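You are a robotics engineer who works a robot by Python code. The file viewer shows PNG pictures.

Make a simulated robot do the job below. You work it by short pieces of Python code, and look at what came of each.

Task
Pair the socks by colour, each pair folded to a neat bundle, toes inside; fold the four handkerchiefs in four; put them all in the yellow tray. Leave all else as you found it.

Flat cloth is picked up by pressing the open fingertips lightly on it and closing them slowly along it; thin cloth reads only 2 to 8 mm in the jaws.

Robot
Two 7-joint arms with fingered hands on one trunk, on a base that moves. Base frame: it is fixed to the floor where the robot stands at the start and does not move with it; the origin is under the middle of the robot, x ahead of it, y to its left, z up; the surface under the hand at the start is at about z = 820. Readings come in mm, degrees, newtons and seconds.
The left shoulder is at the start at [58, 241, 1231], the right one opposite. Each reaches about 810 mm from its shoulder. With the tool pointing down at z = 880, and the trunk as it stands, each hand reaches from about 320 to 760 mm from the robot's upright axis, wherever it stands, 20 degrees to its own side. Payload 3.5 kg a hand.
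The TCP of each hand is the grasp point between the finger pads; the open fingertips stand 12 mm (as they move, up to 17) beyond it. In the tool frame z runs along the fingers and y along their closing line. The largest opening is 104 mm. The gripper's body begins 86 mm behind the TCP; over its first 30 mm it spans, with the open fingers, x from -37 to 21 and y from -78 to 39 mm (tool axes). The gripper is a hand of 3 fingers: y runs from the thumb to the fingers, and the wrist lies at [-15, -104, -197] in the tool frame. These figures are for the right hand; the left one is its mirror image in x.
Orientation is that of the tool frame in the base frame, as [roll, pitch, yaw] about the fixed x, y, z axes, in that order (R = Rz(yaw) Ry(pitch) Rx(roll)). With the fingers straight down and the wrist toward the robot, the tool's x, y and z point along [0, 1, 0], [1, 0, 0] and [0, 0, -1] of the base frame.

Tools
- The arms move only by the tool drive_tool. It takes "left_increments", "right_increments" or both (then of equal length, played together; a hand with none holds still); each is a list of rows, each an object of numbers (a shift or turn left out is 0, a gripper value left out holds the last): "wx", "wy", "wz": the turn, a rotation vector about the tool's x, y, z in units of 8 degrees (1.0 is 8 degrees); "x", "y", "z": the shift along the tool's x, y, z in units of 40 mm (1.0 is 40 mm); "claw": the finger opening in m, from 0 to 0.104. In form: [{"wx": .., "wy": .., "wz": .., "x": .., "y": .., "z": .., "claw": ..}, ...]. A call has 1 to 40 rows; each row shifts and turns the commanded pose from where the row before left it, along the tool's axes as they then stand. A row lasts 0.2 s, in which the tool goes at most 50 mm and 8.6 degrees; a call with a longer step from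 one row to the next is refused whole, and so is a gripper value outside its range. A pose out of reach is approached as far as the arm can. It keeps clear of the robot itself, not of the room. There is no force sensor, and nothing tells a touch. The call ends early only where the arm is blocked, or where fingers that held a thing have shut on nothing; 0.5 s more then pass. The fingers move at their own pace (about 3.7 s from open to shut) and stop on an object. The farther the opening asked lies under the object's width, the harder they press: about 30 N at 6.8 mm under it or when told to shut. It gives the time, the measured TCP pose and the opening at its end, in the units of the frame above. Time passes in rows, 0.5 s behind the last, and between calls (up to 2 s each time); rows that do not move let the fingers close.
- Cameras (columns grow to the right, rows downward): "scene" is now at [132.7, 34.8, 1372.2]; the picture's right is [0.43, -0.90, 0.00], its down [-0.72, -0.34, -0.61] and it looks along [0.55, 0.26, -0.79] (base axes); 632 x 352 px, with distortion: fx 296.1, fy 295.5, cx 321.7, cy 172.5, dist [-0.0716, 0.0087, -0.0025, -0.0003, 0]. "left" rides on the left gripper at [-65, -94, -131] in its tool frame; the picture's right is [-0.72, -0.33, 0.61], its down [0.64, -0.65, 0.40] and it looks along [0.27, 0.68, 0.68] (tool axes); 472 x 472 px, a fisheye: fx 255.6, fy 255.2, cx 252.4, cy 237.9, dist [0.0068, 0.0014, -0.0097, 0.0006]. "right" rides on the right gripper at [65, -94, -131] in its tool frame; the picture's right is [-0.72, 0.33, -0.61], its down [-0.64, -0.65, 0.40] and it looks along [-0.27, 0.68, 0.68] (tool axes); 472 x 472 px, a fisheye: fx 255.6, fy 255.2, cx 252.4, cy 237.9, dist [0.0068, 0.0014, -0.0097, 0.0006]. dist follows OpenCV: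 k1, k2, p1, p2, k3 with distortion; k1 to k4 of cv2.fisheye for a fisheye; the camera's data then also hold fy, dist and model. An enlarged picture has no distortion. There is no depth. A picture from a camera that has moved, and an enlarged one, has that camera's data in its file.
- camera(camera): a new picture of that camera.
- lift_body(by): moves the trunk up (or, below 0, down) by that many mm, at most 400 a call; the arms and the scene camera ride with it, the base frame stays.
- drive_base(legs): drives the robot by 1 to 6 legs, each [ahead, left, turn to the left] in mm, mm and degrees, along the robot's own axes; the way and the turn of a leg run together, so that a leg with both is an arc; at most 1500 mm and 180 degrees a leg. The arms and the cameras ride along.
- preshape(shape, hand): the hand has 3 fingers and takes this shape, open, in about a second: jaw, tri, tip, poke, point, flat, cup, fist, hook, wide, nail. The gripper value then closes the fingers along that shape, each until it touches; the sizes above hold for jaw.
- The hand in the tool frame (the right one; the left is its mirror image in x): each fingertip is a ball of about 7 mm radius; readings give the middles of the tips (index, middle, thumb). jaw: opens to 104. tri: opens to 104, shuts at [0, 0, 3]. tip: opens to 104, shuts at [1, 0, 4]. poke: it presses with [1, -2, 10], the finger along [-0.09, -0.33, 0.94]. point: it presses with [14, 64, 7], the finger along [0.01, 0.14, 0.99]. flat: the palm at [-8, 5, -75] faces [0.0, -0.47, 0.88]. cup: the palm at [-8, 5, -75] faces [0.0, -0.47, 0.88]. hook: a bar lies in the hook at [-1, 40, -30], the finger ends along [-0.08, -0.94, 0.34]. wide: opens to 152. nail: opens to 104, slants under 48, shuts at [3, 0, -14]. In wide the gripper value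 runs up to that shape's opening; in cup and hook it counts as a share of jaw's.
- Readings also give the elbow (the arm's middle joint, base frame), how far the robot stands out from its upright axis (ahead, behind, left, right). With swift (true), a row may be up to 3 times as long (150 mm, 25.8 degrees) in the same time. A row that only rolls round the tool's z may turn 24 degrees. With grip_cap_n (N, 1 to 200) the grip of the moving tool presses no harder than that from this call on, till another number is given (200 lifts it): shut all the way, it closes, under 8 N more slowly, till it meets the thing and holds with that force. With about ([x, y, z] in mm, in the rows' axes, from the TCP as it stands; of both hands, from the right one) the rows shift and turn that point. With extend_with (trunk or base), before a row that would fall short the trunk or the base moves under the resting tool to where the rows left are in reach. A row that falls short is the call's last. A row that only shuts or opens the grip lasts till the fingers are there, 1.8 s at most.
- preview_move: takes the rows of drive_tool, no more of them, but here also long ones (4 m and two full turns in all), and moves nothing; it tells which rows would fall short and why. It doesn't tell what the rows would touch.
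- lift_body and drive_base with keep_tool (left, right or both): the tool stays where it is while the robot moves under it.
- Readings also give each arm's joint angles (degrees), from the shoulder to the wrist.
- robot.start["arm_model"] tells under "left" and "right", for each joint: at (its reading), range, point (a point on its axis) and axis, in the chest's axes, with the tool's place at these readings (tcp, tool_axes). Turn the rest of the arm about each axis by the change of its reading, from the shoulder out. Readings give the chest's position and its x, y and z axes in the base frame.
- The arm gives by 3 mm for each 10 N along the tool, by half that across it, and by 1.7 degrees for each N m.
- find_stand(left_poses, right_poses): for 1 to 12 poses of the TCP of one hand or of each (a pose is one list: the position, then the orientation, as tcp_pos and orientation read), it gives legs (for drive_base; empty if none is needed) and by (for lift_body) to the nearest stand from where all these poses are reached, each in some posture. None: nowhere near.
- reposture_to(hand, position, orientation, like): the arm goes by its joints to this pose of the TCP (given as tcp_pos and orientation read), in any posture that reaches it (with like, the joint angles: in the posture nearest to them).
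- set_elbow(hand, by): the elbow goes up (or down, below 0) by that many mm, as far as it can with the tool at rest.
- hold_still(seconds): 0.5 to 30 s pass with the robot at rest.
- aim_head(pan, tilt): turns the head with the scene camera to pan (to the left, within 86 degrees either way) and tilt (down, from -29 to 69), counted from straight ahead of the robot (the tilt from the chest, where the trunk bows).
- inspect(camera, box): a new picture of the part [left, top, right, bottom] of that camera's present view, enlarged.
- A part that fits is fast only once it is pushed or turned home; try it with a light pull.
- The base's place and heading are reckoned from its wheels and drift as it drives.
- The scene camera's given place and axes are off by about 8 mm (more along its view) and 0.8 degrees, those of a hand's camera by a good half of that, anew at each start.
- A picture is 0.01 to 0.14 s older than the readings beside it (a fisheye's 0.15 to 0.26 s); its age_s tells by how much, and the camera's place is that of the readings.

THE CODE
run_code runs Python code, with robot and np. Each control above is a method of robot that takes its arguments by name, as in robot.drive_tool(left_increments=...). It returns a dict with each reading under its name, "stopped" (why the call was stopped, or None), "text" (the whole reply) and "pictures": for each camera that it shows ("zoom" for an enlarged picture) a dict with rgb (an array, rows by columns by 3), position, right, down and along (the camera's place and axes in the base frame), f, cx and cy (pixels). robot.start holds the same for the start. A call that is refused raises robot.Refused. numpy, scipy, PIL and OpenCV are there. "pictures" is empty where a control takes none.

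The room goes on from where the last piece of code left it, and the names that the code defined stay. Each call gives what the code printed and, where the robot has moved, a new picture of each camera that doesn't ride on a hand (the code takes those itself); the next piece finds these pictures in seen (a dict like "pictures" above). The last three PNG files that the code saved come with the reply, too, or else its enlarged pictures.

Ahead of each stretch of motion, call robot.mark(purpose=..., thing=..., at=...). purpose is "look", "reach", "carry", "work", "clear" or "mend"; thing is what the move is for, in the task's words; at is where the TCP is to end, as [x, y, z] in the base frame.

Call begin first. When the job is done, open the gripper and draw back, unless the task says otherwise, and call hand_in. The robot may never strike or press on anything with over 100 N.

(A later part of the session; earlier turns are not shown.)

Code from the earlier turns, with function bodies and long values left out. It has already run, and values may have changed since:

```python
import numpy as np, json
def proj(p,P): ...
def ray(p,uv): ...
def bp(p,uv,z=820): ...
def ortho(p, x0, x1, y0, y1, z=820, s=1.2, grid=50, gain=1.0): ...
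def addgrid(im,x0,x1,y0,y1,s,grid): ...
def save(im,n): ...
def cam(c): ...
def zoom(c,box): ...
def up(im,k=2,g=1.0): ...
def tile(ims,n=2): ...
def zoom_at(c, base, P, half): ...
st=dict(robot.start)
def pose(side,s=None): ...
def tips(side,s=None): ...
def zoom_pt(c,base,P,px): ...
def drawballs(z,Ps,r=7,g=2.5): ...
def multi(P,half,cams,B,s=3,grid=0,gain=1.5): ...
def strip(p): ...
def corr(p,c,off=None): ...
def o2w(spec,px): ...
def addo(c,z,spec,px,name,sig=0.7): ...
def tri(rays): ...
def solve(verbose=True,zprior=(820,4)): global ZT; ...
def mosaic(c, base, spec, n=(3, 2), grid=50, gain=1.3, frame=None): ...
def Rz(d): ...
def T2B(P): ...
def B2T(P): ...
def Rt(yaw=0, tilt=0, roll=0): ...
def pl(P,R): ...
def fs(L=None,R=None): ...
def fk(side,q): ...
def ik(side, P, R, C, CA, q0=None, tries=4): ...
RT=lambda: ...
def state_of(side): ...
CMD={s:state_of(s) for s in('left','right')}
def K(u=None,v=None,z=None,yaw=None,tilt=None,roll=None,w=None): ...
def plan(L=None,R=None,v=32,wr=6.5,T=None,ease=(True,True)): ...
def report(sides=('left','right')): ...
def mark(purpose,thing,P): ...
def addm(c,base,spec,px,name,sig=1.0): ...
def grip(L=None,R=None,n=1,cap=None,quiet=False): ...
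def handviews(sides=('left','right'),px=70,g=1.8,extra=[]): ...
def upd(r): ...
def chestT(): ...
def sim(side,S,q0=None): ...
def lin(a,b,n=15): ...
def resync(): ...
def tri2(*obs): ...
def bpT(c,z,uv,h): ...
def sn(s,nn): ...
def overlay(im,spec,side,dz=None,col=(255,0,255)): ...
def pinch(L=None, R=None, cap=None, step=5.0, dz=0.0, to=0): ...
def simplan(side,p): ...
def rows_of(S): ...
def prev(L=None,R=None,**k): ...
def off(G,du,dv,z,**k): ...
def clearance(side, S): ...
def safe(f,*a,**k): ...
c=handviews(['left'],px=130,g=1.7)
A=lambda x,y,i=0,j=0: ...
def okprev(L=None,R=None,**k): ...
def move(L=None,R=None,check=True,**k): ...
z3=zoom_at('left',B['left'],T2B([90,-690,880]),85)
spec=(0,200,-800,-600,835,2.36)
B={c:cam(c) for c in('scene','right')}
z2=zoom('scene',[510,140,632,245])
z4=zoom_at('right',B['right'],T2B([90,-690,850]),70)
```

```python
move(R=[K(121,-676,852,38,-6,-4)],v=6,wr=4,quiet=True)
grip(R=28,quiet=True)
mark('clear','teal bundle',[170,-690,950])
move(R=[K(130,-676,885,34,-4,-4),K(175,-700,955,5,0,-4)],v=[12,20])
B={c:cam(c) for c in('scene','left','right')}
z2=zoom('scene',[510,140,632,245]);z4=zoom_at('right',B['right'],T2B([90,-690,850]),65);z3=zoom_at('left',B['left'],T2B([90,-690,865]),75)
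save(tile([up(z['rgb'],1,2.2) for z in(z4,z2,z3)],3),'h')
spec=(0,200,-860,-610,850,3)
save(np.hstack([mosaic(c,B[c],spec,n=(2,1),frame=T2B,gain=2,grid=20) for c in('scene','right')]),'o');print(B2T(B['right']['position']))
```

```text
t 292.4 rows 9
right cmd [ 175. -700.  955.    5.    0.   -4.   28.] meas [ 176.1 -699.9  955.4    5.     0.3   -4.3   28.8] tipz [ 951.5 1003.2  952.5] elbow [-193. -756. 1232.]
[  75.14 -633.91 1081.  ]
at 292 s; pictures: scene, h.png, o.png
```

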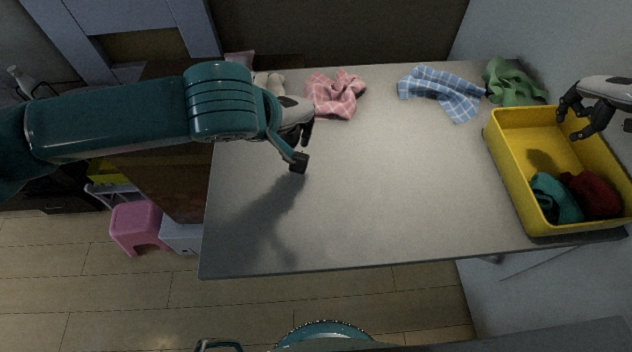

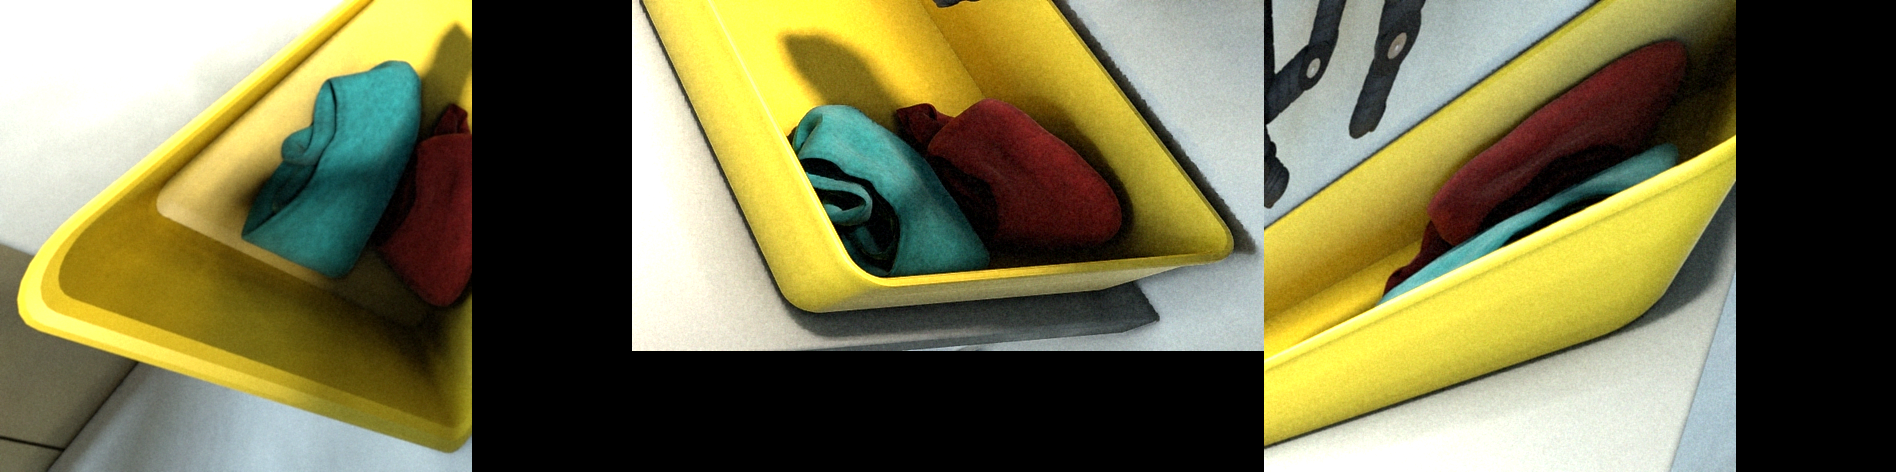

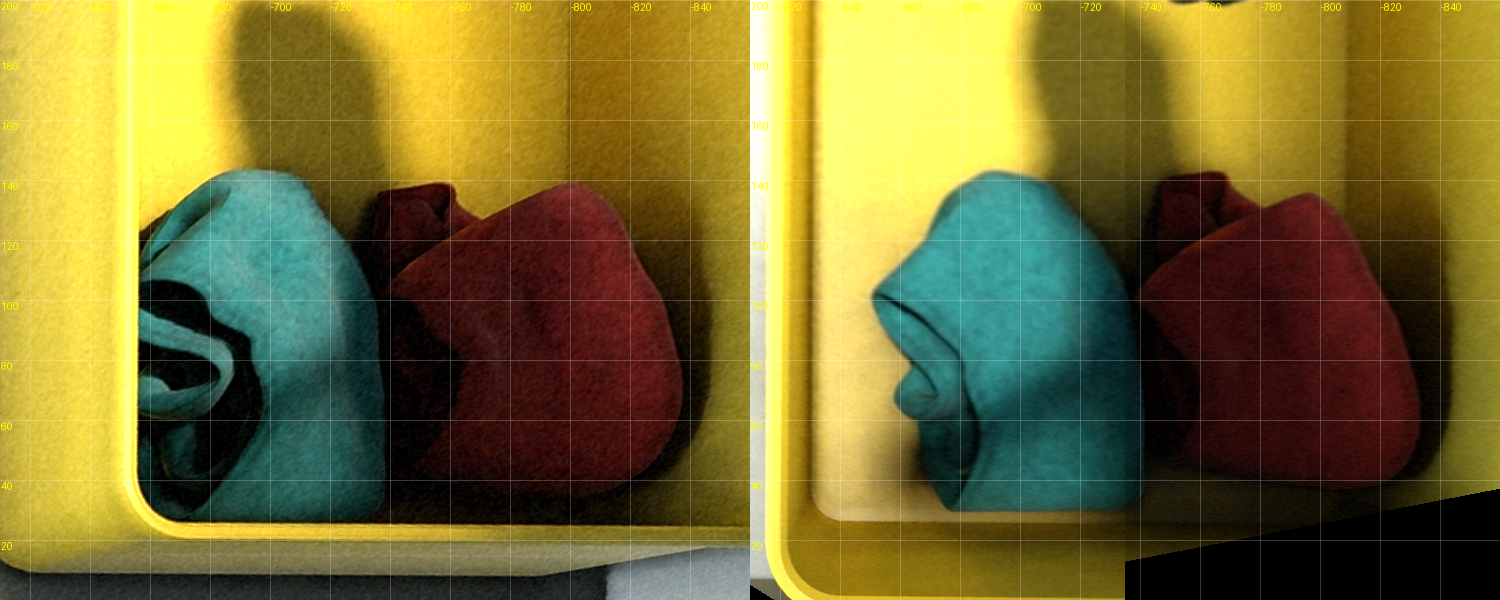

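```python
z2=zoom_at('scene',B['scene'],T2B([80,-675,850]),35);z4=zoom_at('right',B['right'],T2B([80,-672,845]),32)
save(tile([up(z['rgb'],1.4,2.8) for z in(z4,z2)],2),'h')
```

```text
at 292 s; pictures: h.png
```

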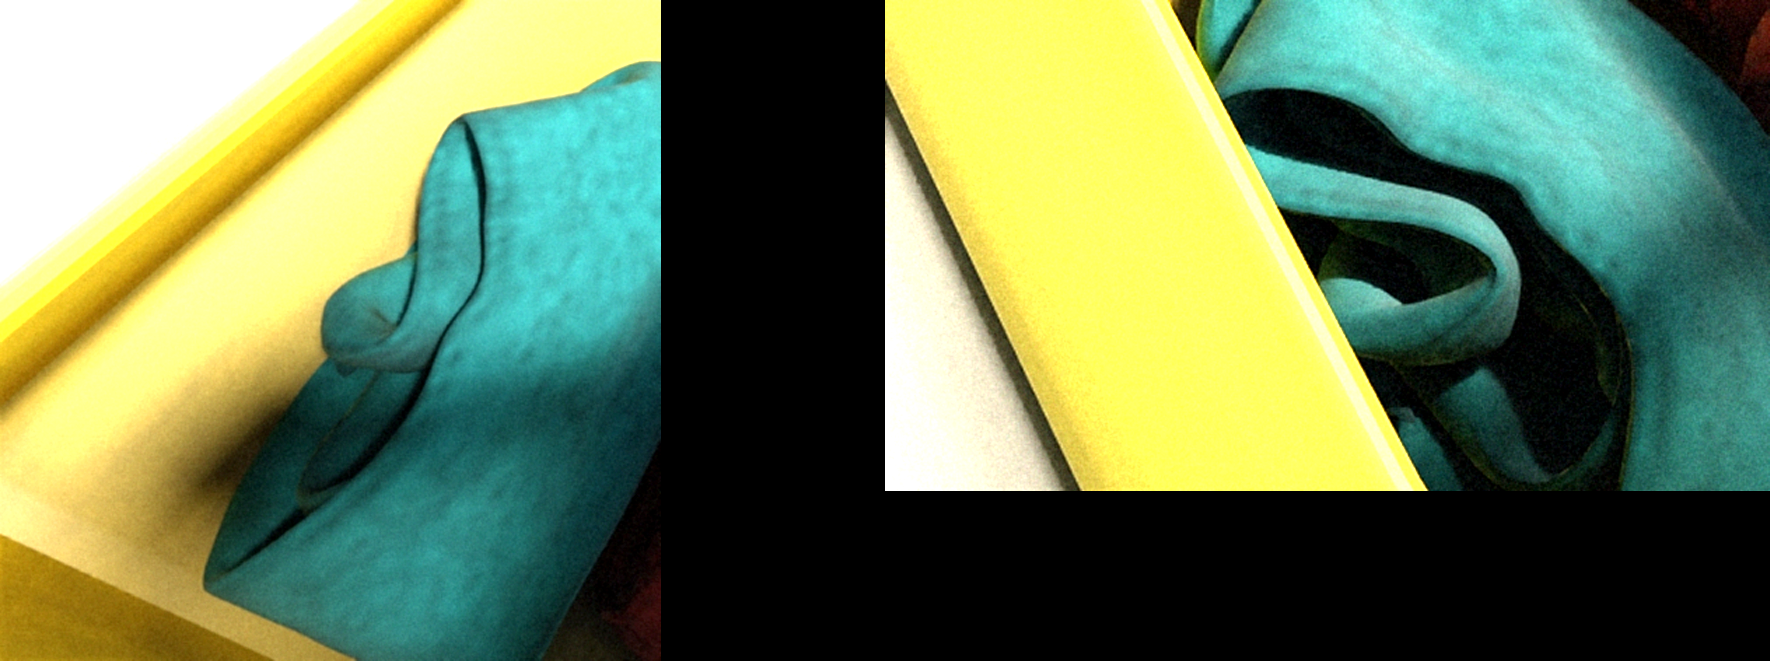

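```python
mark('work','teal bundle, tuck toe in',[72,-672,846])
move(R=[K(80,-652,915,0,0,2,4),K(72,-646,875),K(72,-646,846)],v=[24,14,9],quiet=True)
a=handviews(['right'],px=90,g=2.4)
move(R=[K(73,-672,847,0,0,0)],v=7)
b=handviews(['right'],px=90,g=2.4)
mark('clear','teal bundle',[170,-680,955])
move(R=[K(73,-652,851),K(78,-650,900),K(170,-680,955,0,0,0,26)],v=[8,16,24])
B={c:cam(c) for c in('scene','right')}
spec=(0,200,-810,-610,850,2.36)
save(tile([a[1],b[1]]+[mosaic(c,B[c],spec,n=(1,1),frame=T2B,gain=2,grid=20) for c in('scene','right')],4),'h')
```

```text
t 297.1 rows 6
right cmd [  73. -672.  847.    0.    0.    0.    4.] meas [  73.5 -672.3  846.8   -0.1   -0.    -0.1    3.2] tipz [842.6 894.  844.1] elbow [-219. -756. 1240.]
t 299.9 rows 12
right cmd [ 170. -680.  955.    0.    0.    0.   26.] meas [ 170.7 -679.3  955.1   -0.1   -0.1   -0.1   24.6] tipz [ 950.9 1002.3  952.2] elbow [-195. -755. 1231.]
at 300 s; pictures: scene, h.png
```

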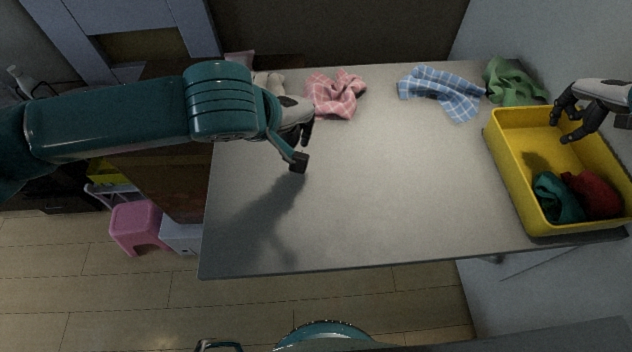

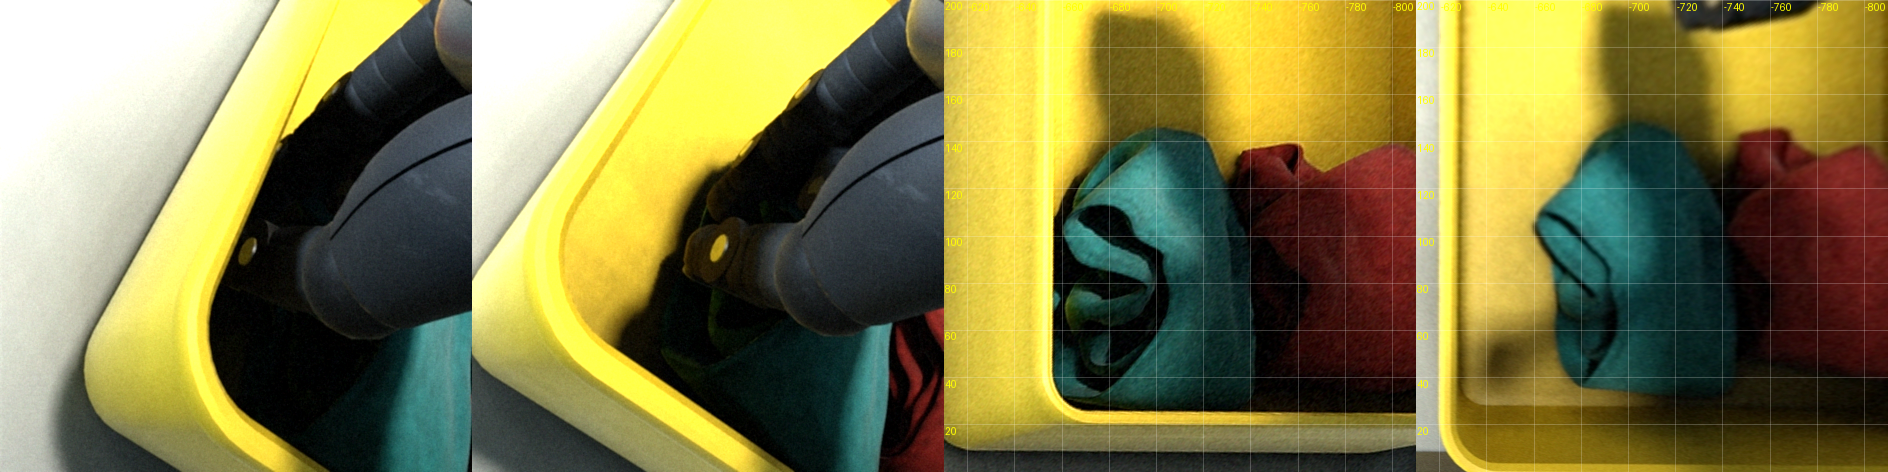

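```python
B={c:cam(c) for c in('scene','left','right')}
spec=(280,570,-720,-430,820,2.2)
save(np.hstack([mosaic(c,B[c],spec,n=(2,2),frame=T2B,gain=1.15,grid=20) for c in B]),'o')
za=zoom_at('left',B['left'],T2B([410,-560,835]),130);zb=zoom_at('right',B['right'],T2B([410,-560,835]),130);zc=zoom_at('scene',B['scene'],T2B([410,-560,835]),130)
save(tile([up(z['rgb'],1,1.2) for z in(za,zb,zc)],3),'h')
```

```text
at 300 s; pictures: o.png, h.png
```

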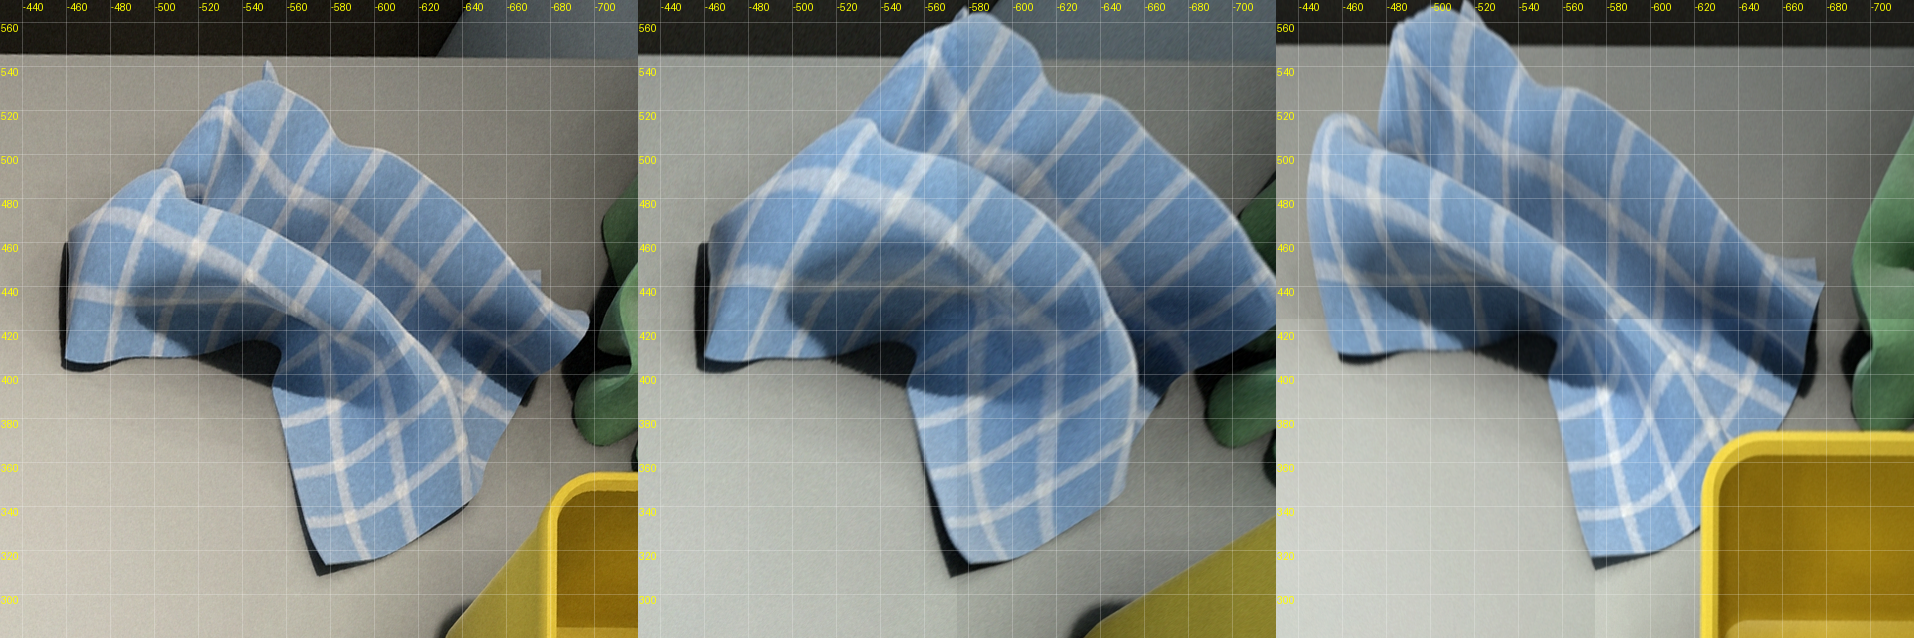

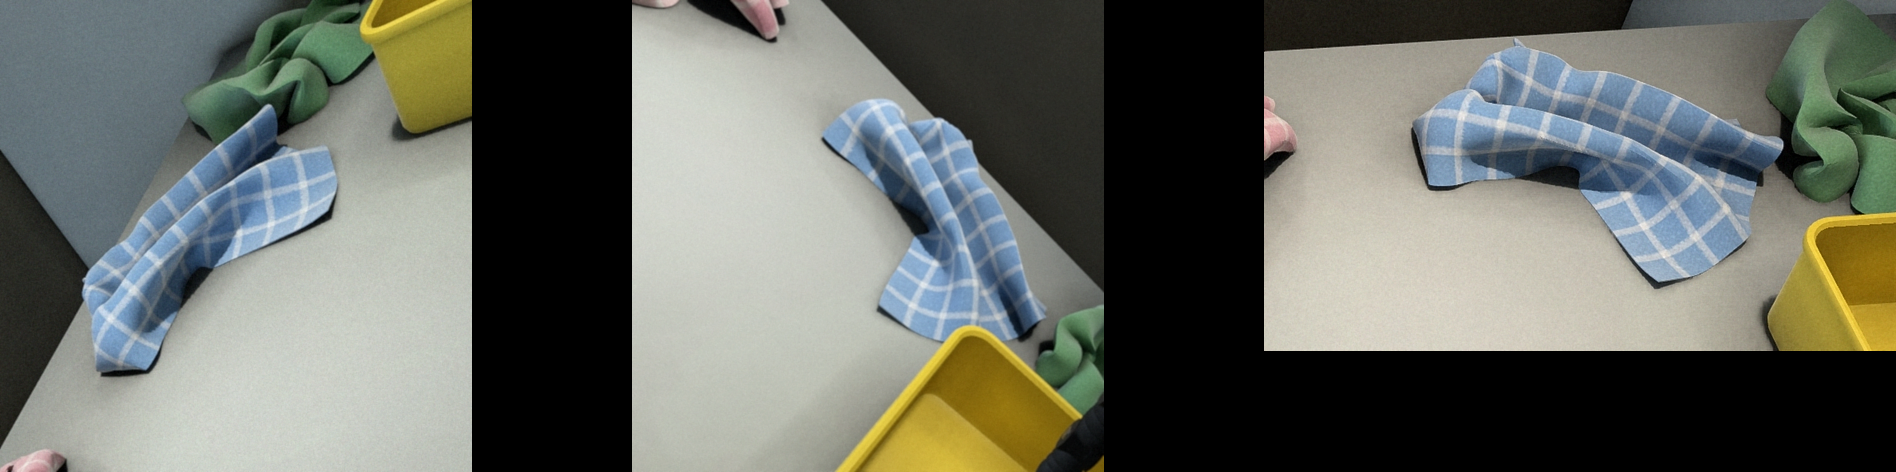

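```python
def corner_pose(c,head,w=18,d0=9):
    d=np.array([np.cos(np.radians(head)),np.sin(np.radians(head))]);return np.array(c)+d*(d0+(w+14)/2)
g=corner_pose((311,-576),-25,18)
mark('reach','blue handkerchief, corner',[*g,829])
move(R=[K(290,-600,935,-18,0,0,18),K(*g,860,-25),K(z=829)],v=[30,20,11])
a=handviews(['right'],px=60,g=1.3)
pinch(R=0.8,dz=-.5,cap=20,step=4.5)
b=handviews(['right'],px=60,g=1.3);print(st['right_fingertips'])
move(R=[K(332,-580,865)],v=12)
c=handviews(['right'],px=90,g=1.3)
save(tile([a[1],b[1],c[1]],3),'h')
```

```text
t 303.1 rows 14
right cmd [ 333.7 -586.6  829.   -25.     0.     0.    18. ] meas [ 334.6 -586.7  832.3  -24.8    0.1   -0.1   19.2] tipz [828.6 879.5 829.5] elbow [ -22. -647. 1097.]
t 304.6
right cmd [ 340.2 -589.6  828.5  -25.     0.     0.     0. ] meas [ 341.2 -590.   830.3  -24.9   -0.    -0.1    8.4] tipz [828.6 887.5 829.9] elbow [ -18. -642. 1096.]
[[2.0, 4.1, 1.7], [-8.5, -3.2, -57.2], [0.4, -5.0, 0.4]]
STOPPED stopped in row 5 (right hand): the held thing left the tool; the commanded pose is now the measured one
t: 306.1
left_tcp_pos: [507.4, 359.8, 950.9]
left_orientation: [-179.7, 0.2, 75.6]
left_width: 26.4
left_shape: tip
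left_fingertips: [[-0.1, 19.6, 4.7], [8.6, -3.2, -47.4], [-0.4, -20.8, 2.8]]
left_joint angles: [76.0, 27.8, -84.9, 117.4, 40.5, -75.0, 61.3]
left_elbow: [301.0, 658.1, 1137.0]
right_tcp_pos: [767.4, 37.8, 865.2]
right_orientation: [-180.0, 0.1, 80.9]
right_width: 0.0
right_shape: tip
right_fingertips: [[3.3, 4.0, 4.5], [-8.2, -2.3, -49.1], [-1.5, -3.9, 2.8]]
right_joint angles: [59.8, 46.8, -64.7, 78.9, 34.2, -62.8, 62.8]
right_elbow: [445.0, -131.0, 1108.0]
right joints allow a turn about the tool's z of: [70.0, -80.0]
trunk travel left (down, up): [-327.0, 427.0]
robot x, y, heading: [90.3, 226.9, 15.7]
stands out: [650.0, 240.0, 420.0, 520.0]
chest position: [124.3, 238.5, 1233.3]
chest axes: [[0.9573, 0.2689, -0.1065], [-0.2705, 0.9627, -0.0001], [0.1025, 0.0289, 0.9943]]
head pan, tilt: [-5.0, 57.9]
stopped in row 5 (right hand): the held thing left the tool; the commanded pose is now the measured one
Traceback (most recent call last):
  File "code116", line 9, in <module>
    move(R=[K(332,-580,865)],v=12)
    ~~~~^^^^^^^^^^^^^^^^^^^^^^^^^^
  File "code102", line 13, in move
    return _move(L,R,**k)
  File "code13", line 64, in move
    raise RuntimeError('stopped')
RuntimeError: stopped
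at 306 s; pictures: scene, 929_zoom.png, 932_zoom.png
```

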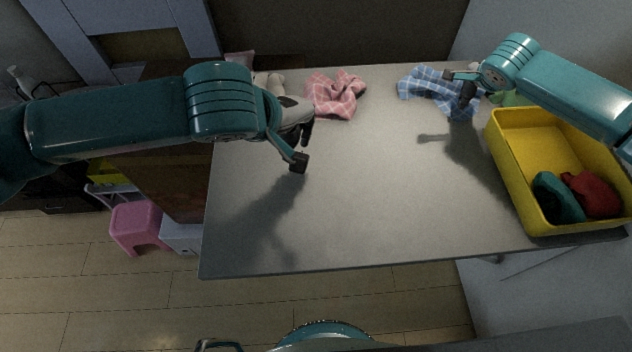

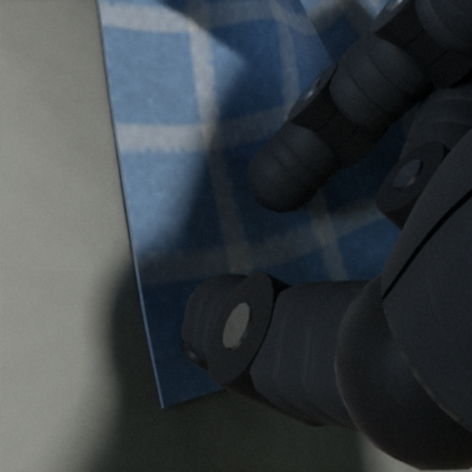

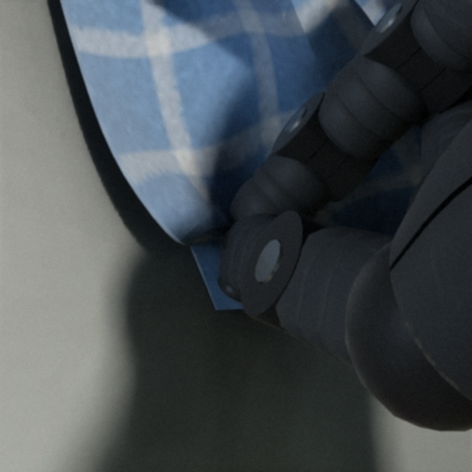

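```python
import inspect as _i
report()
```

```text
left cmd [ 170.  -200.   950.   -30.     0.    -0.1   26. ] meas [ 170.3 -200.1  950.9  -30.2   -0.3   -0.2   26.4] tipz [946.1 998.3 948.2] elbow [  53.  143. 1137.]
right cmd [ 332.8 -580.8  865.2  -24.9   -0.    -0.1    0. ] meas [ 332.8 -580.8  865.2  -24.9   -0.    -0.1    0. ] tipz [860.7 914.3 862.4] elbow [ -23. -655. 1108.]
at 306 s; pictures: none, as the robot has not moved
```

```python
ims=handviews(['right'],90,1.8)
b=cam('scene')
z=zoom_at('scene',b,T2B([360,-520,840]),170)
save(tile(ims,2) if 'tile' in globals() else ims[0],'a.png');save(up(z['rgb'],1,1.3),'b.png');save(up(b['rgb'],2,1.2),'c.png')
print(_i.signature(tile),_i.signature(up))
```

```text
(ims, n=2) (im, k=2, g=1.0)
at 306 s; pictures: a.png.png, b.png.png, c.png.png
```

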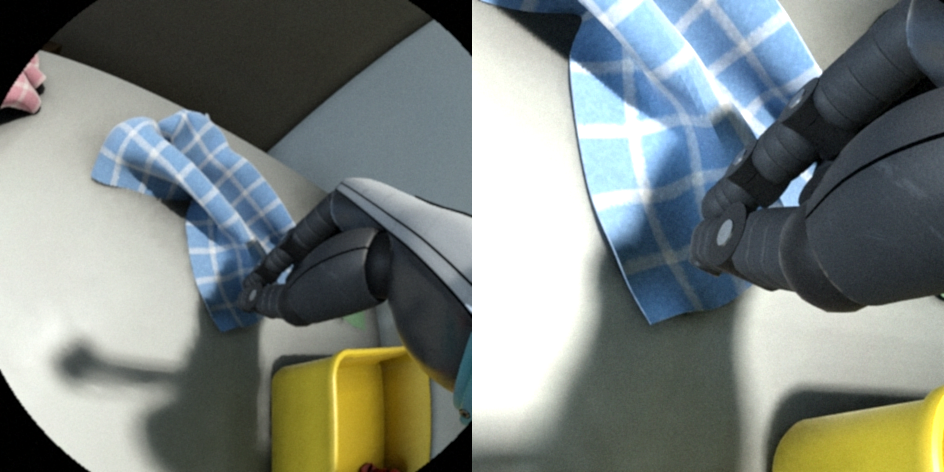

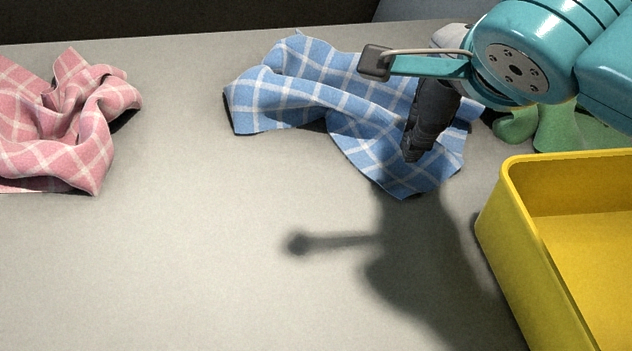

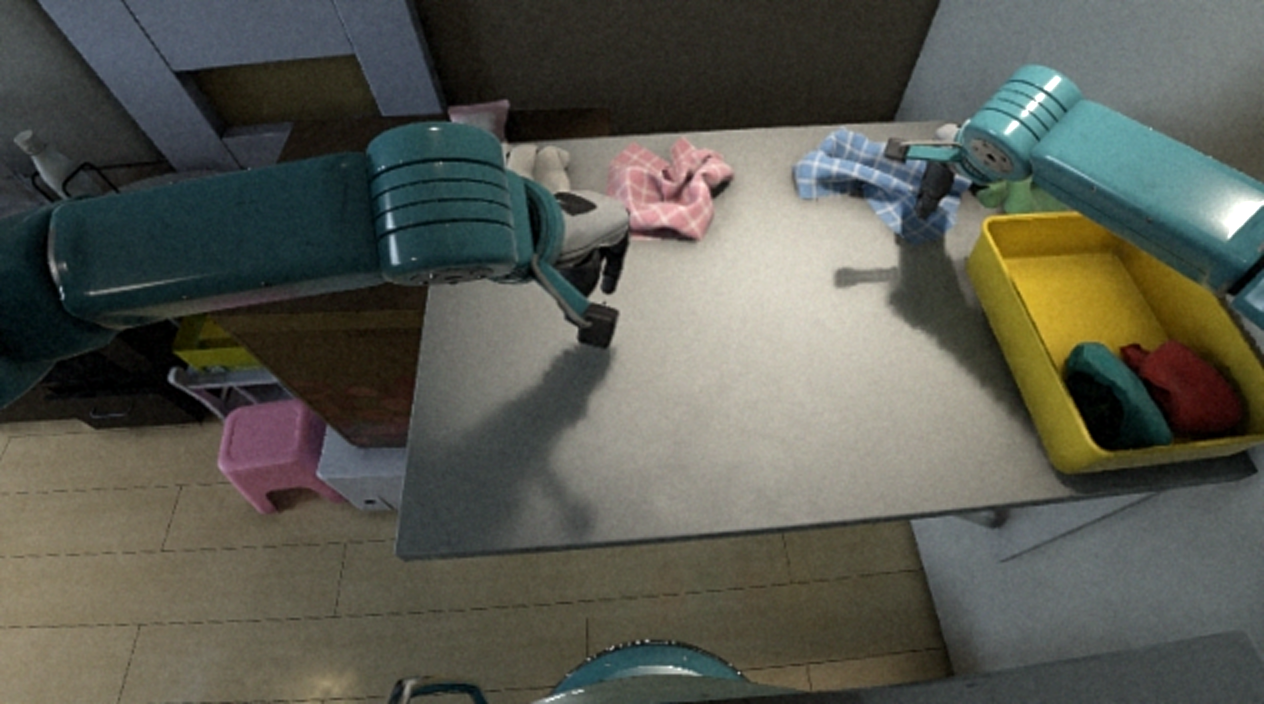

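```python
b=cam('scene')
spec=(260,560,-700,-400,821,3)
im=mosaic('scene',b,spec,n=(2,2),frame=T2B,gain=1.2)
br=cam('right')
spec2=(280,430,-660,-500,821,6)
im2=mosaic('right',br,spec2,n=(1,1),frame=T2B,gain=1.5,grid=10)
save(im,'a');save(im2,'b')
```

```text
at 306 s; pictures: a.png, b.png
```

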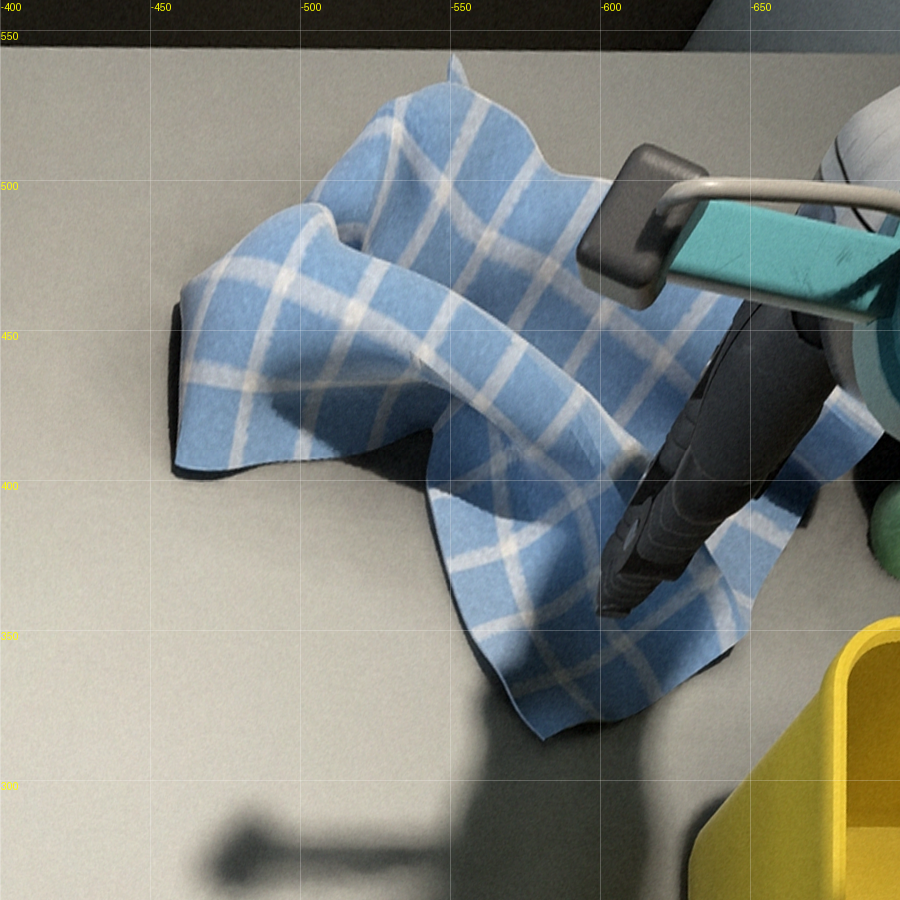

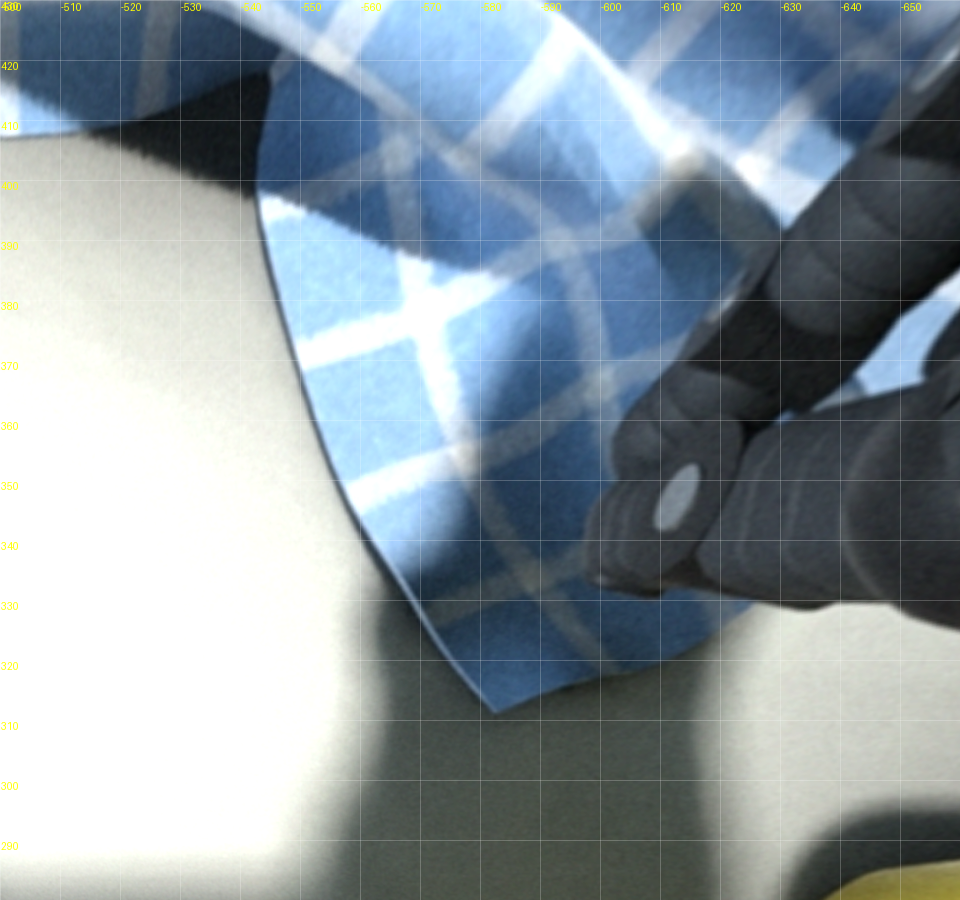

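```python
G=corner_pose((312,-582),-20,32,13);print(G)
mark('mend','blue handkerchief corner',[*G,829.5])
move(R=[K(G[0],G[1],856,-20,0,0,26),K(G[0],G[1],842,w=32),K(G[0],G[1],829.5)],v=[6,7,6])
pinch(R=0.5,cap=20,step=4)
ims=handviews(['right'],70,1.8)
save(tile(ims,2),'a')
```

```text
[ 345.83 -594.31]
t 308.5 rows 9
right cmd [ 345.8 -594.3  829.5  -20.     0.     0.    32. ] meas [ 345.9 -594.2  831.9  -20.1    0.2   -0.    32.2] tipz [829.2 880.  829.7] elbow [ -19. -645. 1097.]
t 311.0
right cmd [ 353.3 -597.   829.5  -20.     0.     0.     0. ] meas [ 353.2 -596.4  831.   -20.    -0.    -0.     1.6] tipz [829.9 879.3 830. ] elbow [ -13. -638. 1097.]
at 311 s; pictures: scene, a.png
```

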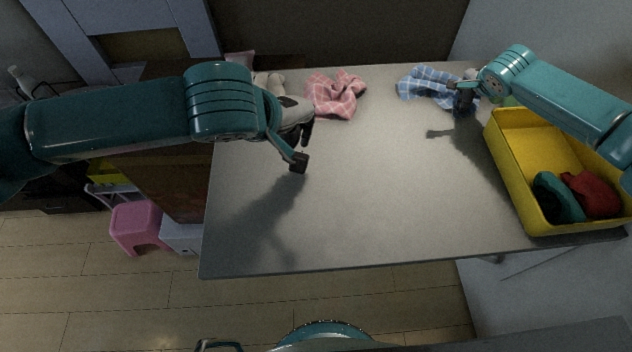

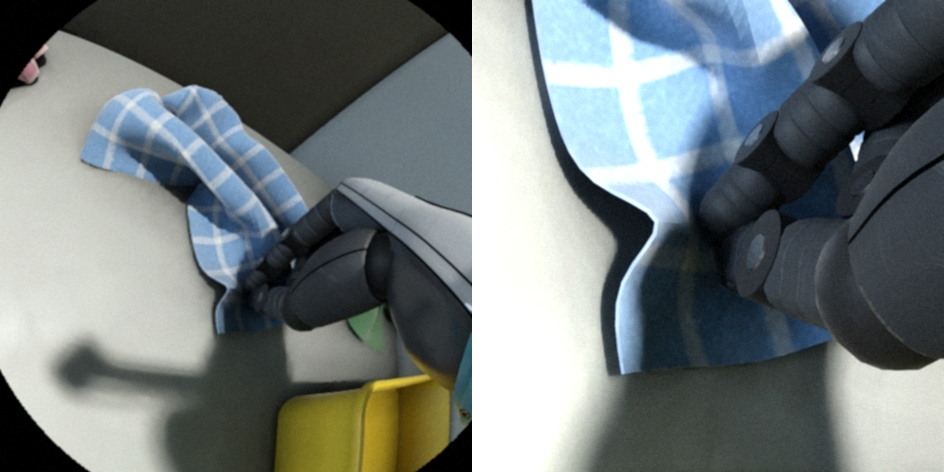

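```python
br=cam('right')
z=zoom_pt('right',br,pose('right')[0],40)
b=cam('scene');z2=zoom_at('scene',b,T2B([350,-596,825]),60)
spec2=(280,430,-660,-500,821,5)
im2=mosaic('right',br,spec2,n=(1,1),frame=T2B,gain=1.8,grid=10)
save(up(z['rgb'],2,2.6),'a');save(up(z2['rgb'],2,1.8),'b');save(overlay(im2,spec2,'right'),'c')
```

```text
at 311 s; pictures: a.png, b.png, c.png
```

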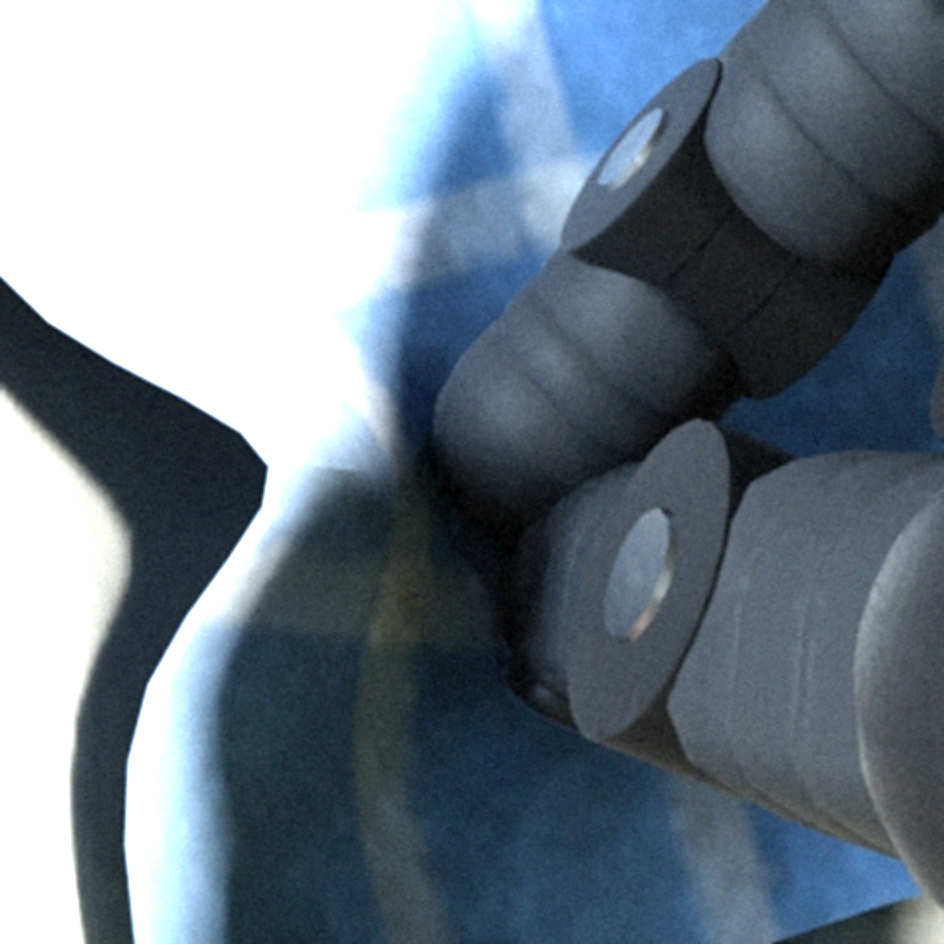

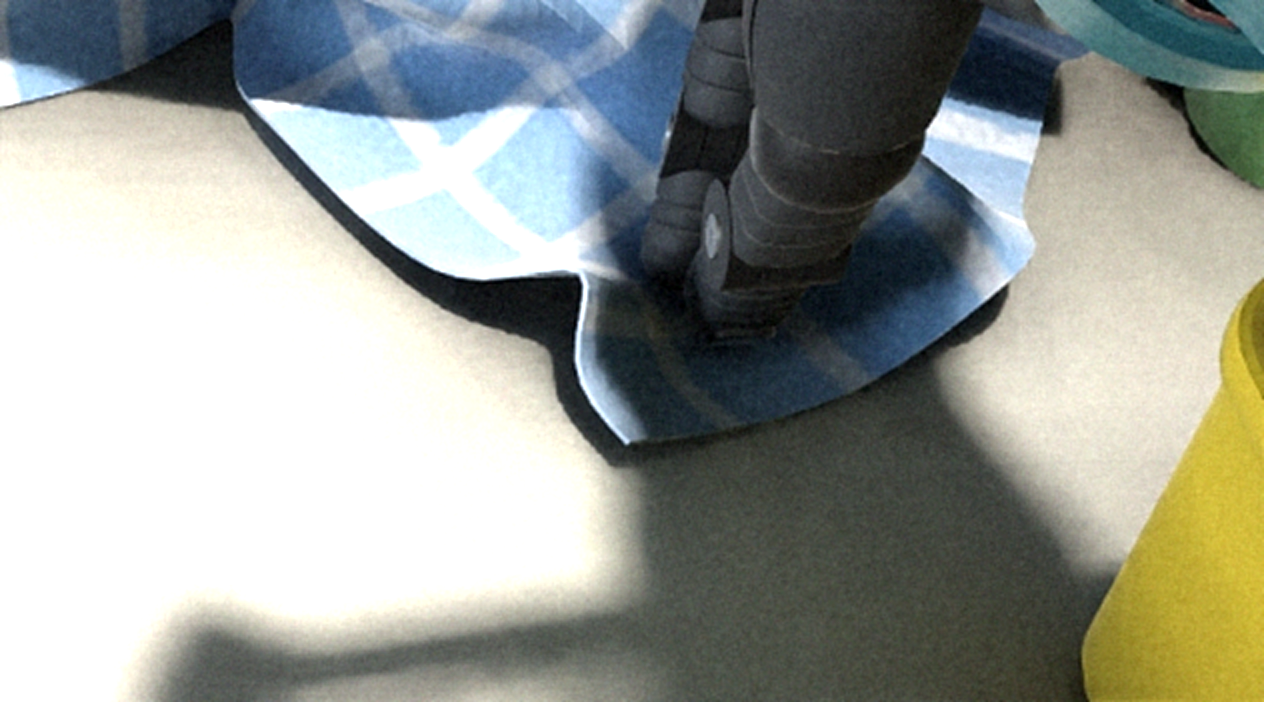

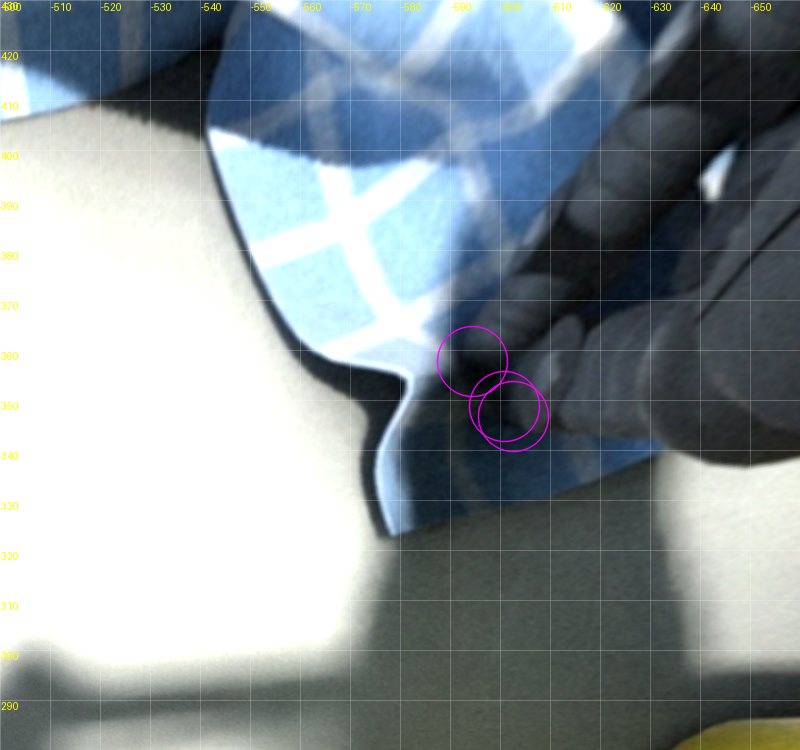

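```python
mark('carry','blue handkerchief',[345,-585,868])
try:
    move(R=[K(345,-585,868)],v=6)
except RuntimeError as e: print(e)
ims=handviews(['right'],70,1.8)
save(tile(ims,2),'a')
```

```text
STOPPED stopped in row 3 (right hand): the held thing left the tool; the commanded pose is now the measured one
t: 312.2
left_tcp_pos: [507.4, 359.8, 950.9]
left_orientation: [-179.7, 0.2, 75.6]
left_width: 26.4
left_shape: tip
left_fingertips: [[-0.1, 19.6, 4.7], [8.6, -3.2, -47.4], [-0.4, -20.8, 2.8]]
left_joint angles: [76.0, 27.8, -84.9, 117.5, 40.5, -75.0, 61.3]
left_elbow: [301.0, 658.1, 1137.0]
right_tcp_pos: [788.8, 30.4, 839.4]
right_orientation: [-180.0, 0.1, 85.8]
right_width: 0.0
right_shape: tip
right_fingertips: [[1.6, -0.9, 1.8], [-9.3, -1.9, -49.6], [-8.8, 2.1, 1.8]]
right_joint angles: [59.5, 43.5, -64.5, 67.8, 37.3, -53.4, 52.8]
right_elbow: [449.0, -116.0, 1100.0]
right joints allow a turn about the tool's z of: [60.0, -60.0]
trunk travel left (down, up): [-327.0, 427.0]
robot x, y, heading: [90.3, 226.9, 15.7]
stands out: [670.0, 240.0, 420.0, 500.0]
chest position: [124.3, 238.5, 1233.3]
chest axes: [[0.9573, 0.2689, -0.1065], [-0.2705, 0.9627, 0.0], [0.1025, 0.0288, 0.9943]]
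head pan, tilt: [-5.0, 57.9]
stopped in row 3 (right hand): the held thing left the tool; the commanded pose is now the measured one
stopped
at 312 s; pictures: scene, a.png
```

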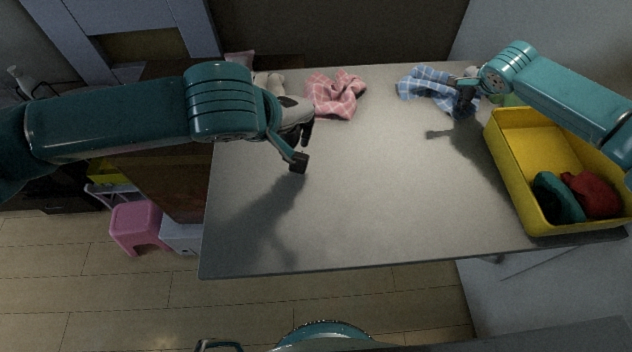

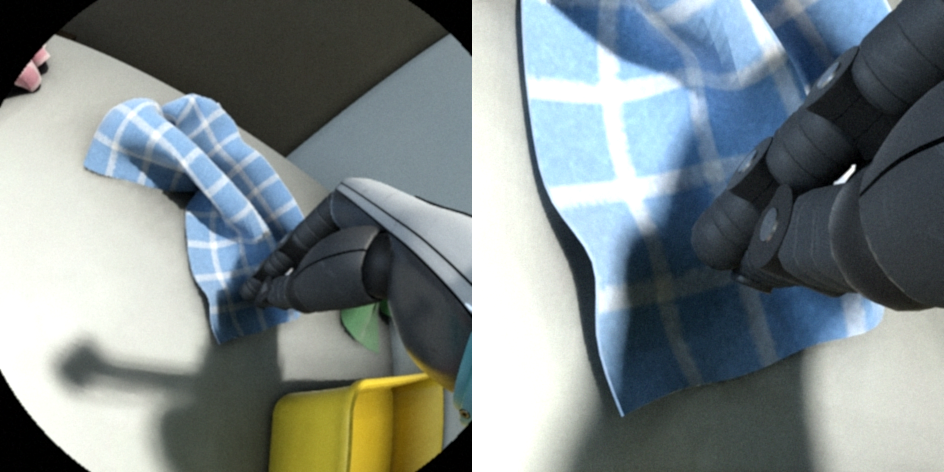

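```python
resync()
mark('mend','blue handkerchief corner',[345,-595,872])
move(R=[K(345,-595,872,w=20)],v=20)
r=upd(robot.preshape(shape='jaw',hand='right'));print(r['right_width'],r['right_fingertips'],r['t'])
resync();CMD['right'][6]=r['right_width']
br=cam('right')
spec2=(280,430,-660,-500,821,5)
im2=mosaic('right',br,spec2,n=(1,1),frame=T2B,gain=1.6,grid=10)
save(overlay(im2,spec2,'right'),'c');report()
```

```text
t 313.8 rows 4
right cmd [ 345.  -595.   872.   -20.    -0.    -0.1   20. ] meas [ 344.7 -595.   871.9  -20.1   -0.1   -0.1   19.6] tipz [866.6 918.4 869.4] elbow [ -22. -657. 1112.]
94.2 [[6.0, 56.9, 3.5], [-10.7, 51.8, 4.8], [-0.7, -58.0, 2.2]] 314.7
left cmd [ 170.3 -200.2  950.9  -30.2   -0.3   -0.2   26. ] meas [ 170.3 -200.2  950.9  -30.2   -0.3   -0.2   26.4] tipz [946.1 998.3 948.2] elbow [  53.  143. 1137.]
right cmd [ 344.7 -595.   871.7  -20.1   -0.1   -0.1   94.2] meas [ 344.7 -595.   871.7  -20.1   -0.1   -0.1   94.2] tipz [868.1 866.8 869.6] elbow [ -22. -657. 1112.]
at 315 s; pictures: scene, c.png
```

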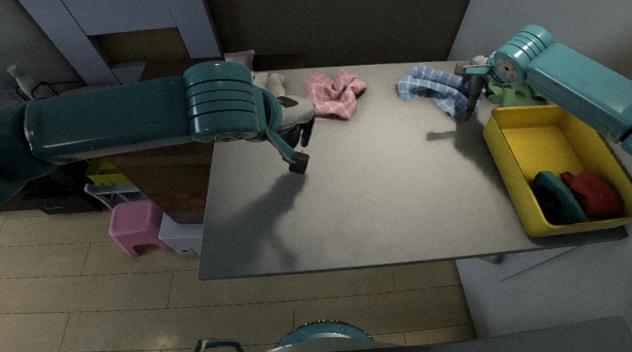

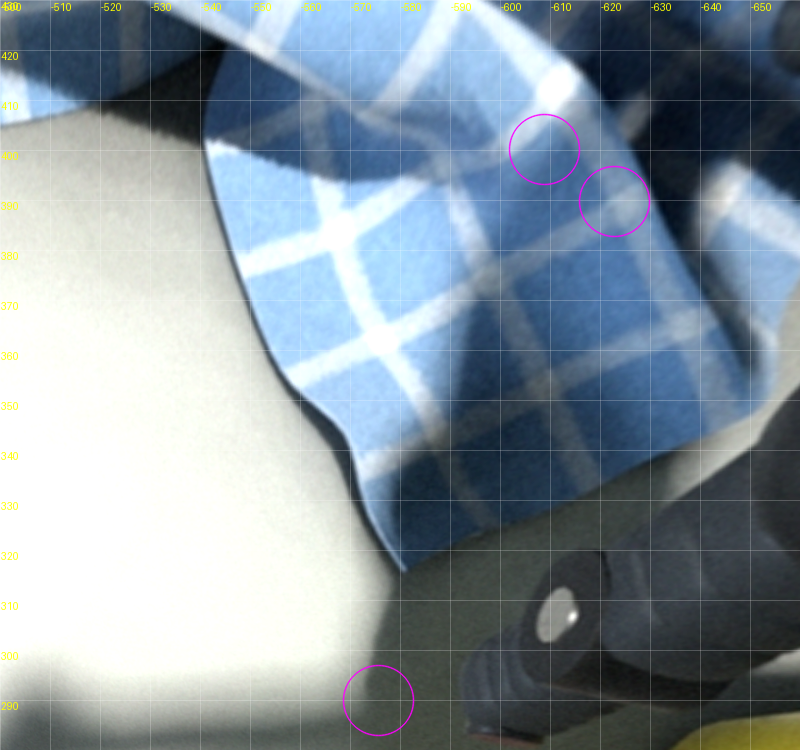

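```python
G=corner_pose((316,-581),-20,40,13);print(G)
mark('mend','blue handkerchief corner',[*G,829])
move(R=[K(G[0],G[1],858,-20,0,0,40),K(G[0],G[1],842,w=40),K(G[0],G[1],829)],v=[2.5,6,6])
print(st.get('right_fingertips') if isinstance(st,dict) else '')
r=pinch(R=0,cap=12,step=4);print(r['right_fingertips'])
ims=handviews(['right'],60,2.0)
b=cam('scene');z2=zoom_at('scene',b,T2B([350,-596,825]),60)
save(tile(ims,2),'a');save(up(z2['rgb'],2,1.8),'b')
```

```text
[ 353.59 -594.68]
t 317.7 rows 13
right cmd [ 353.6 -594.7  829.   -20.     0.     0.    40. ] meas [ 354.7 -594.4  832.7  -20.1    0.2   -0.    40.4] tipz [828.1 829.  830.2] elbow [ -13. -637. 1095.]
[[5.5, 26.9, 4.7], [-11.2, 27.0, 3.8], [0.1, -28.3, 2.4]]
t 320.3
right cmd [ 353.6 -594.7  829.   -20.     0.     0.     0. ] meas [ 354.8 -594.4  831.3  -20.1    0.1    0.    12. ] tipz [829.1 829.5 831.3] elbow [ -13. -637. 1095.]
[[6.4, 8.9, 2.2], [-11.0, 9.5, 1.8], [0.6, -6.2, 0.0]]
at 320 s; pictures: scene, a.png, b.png
```

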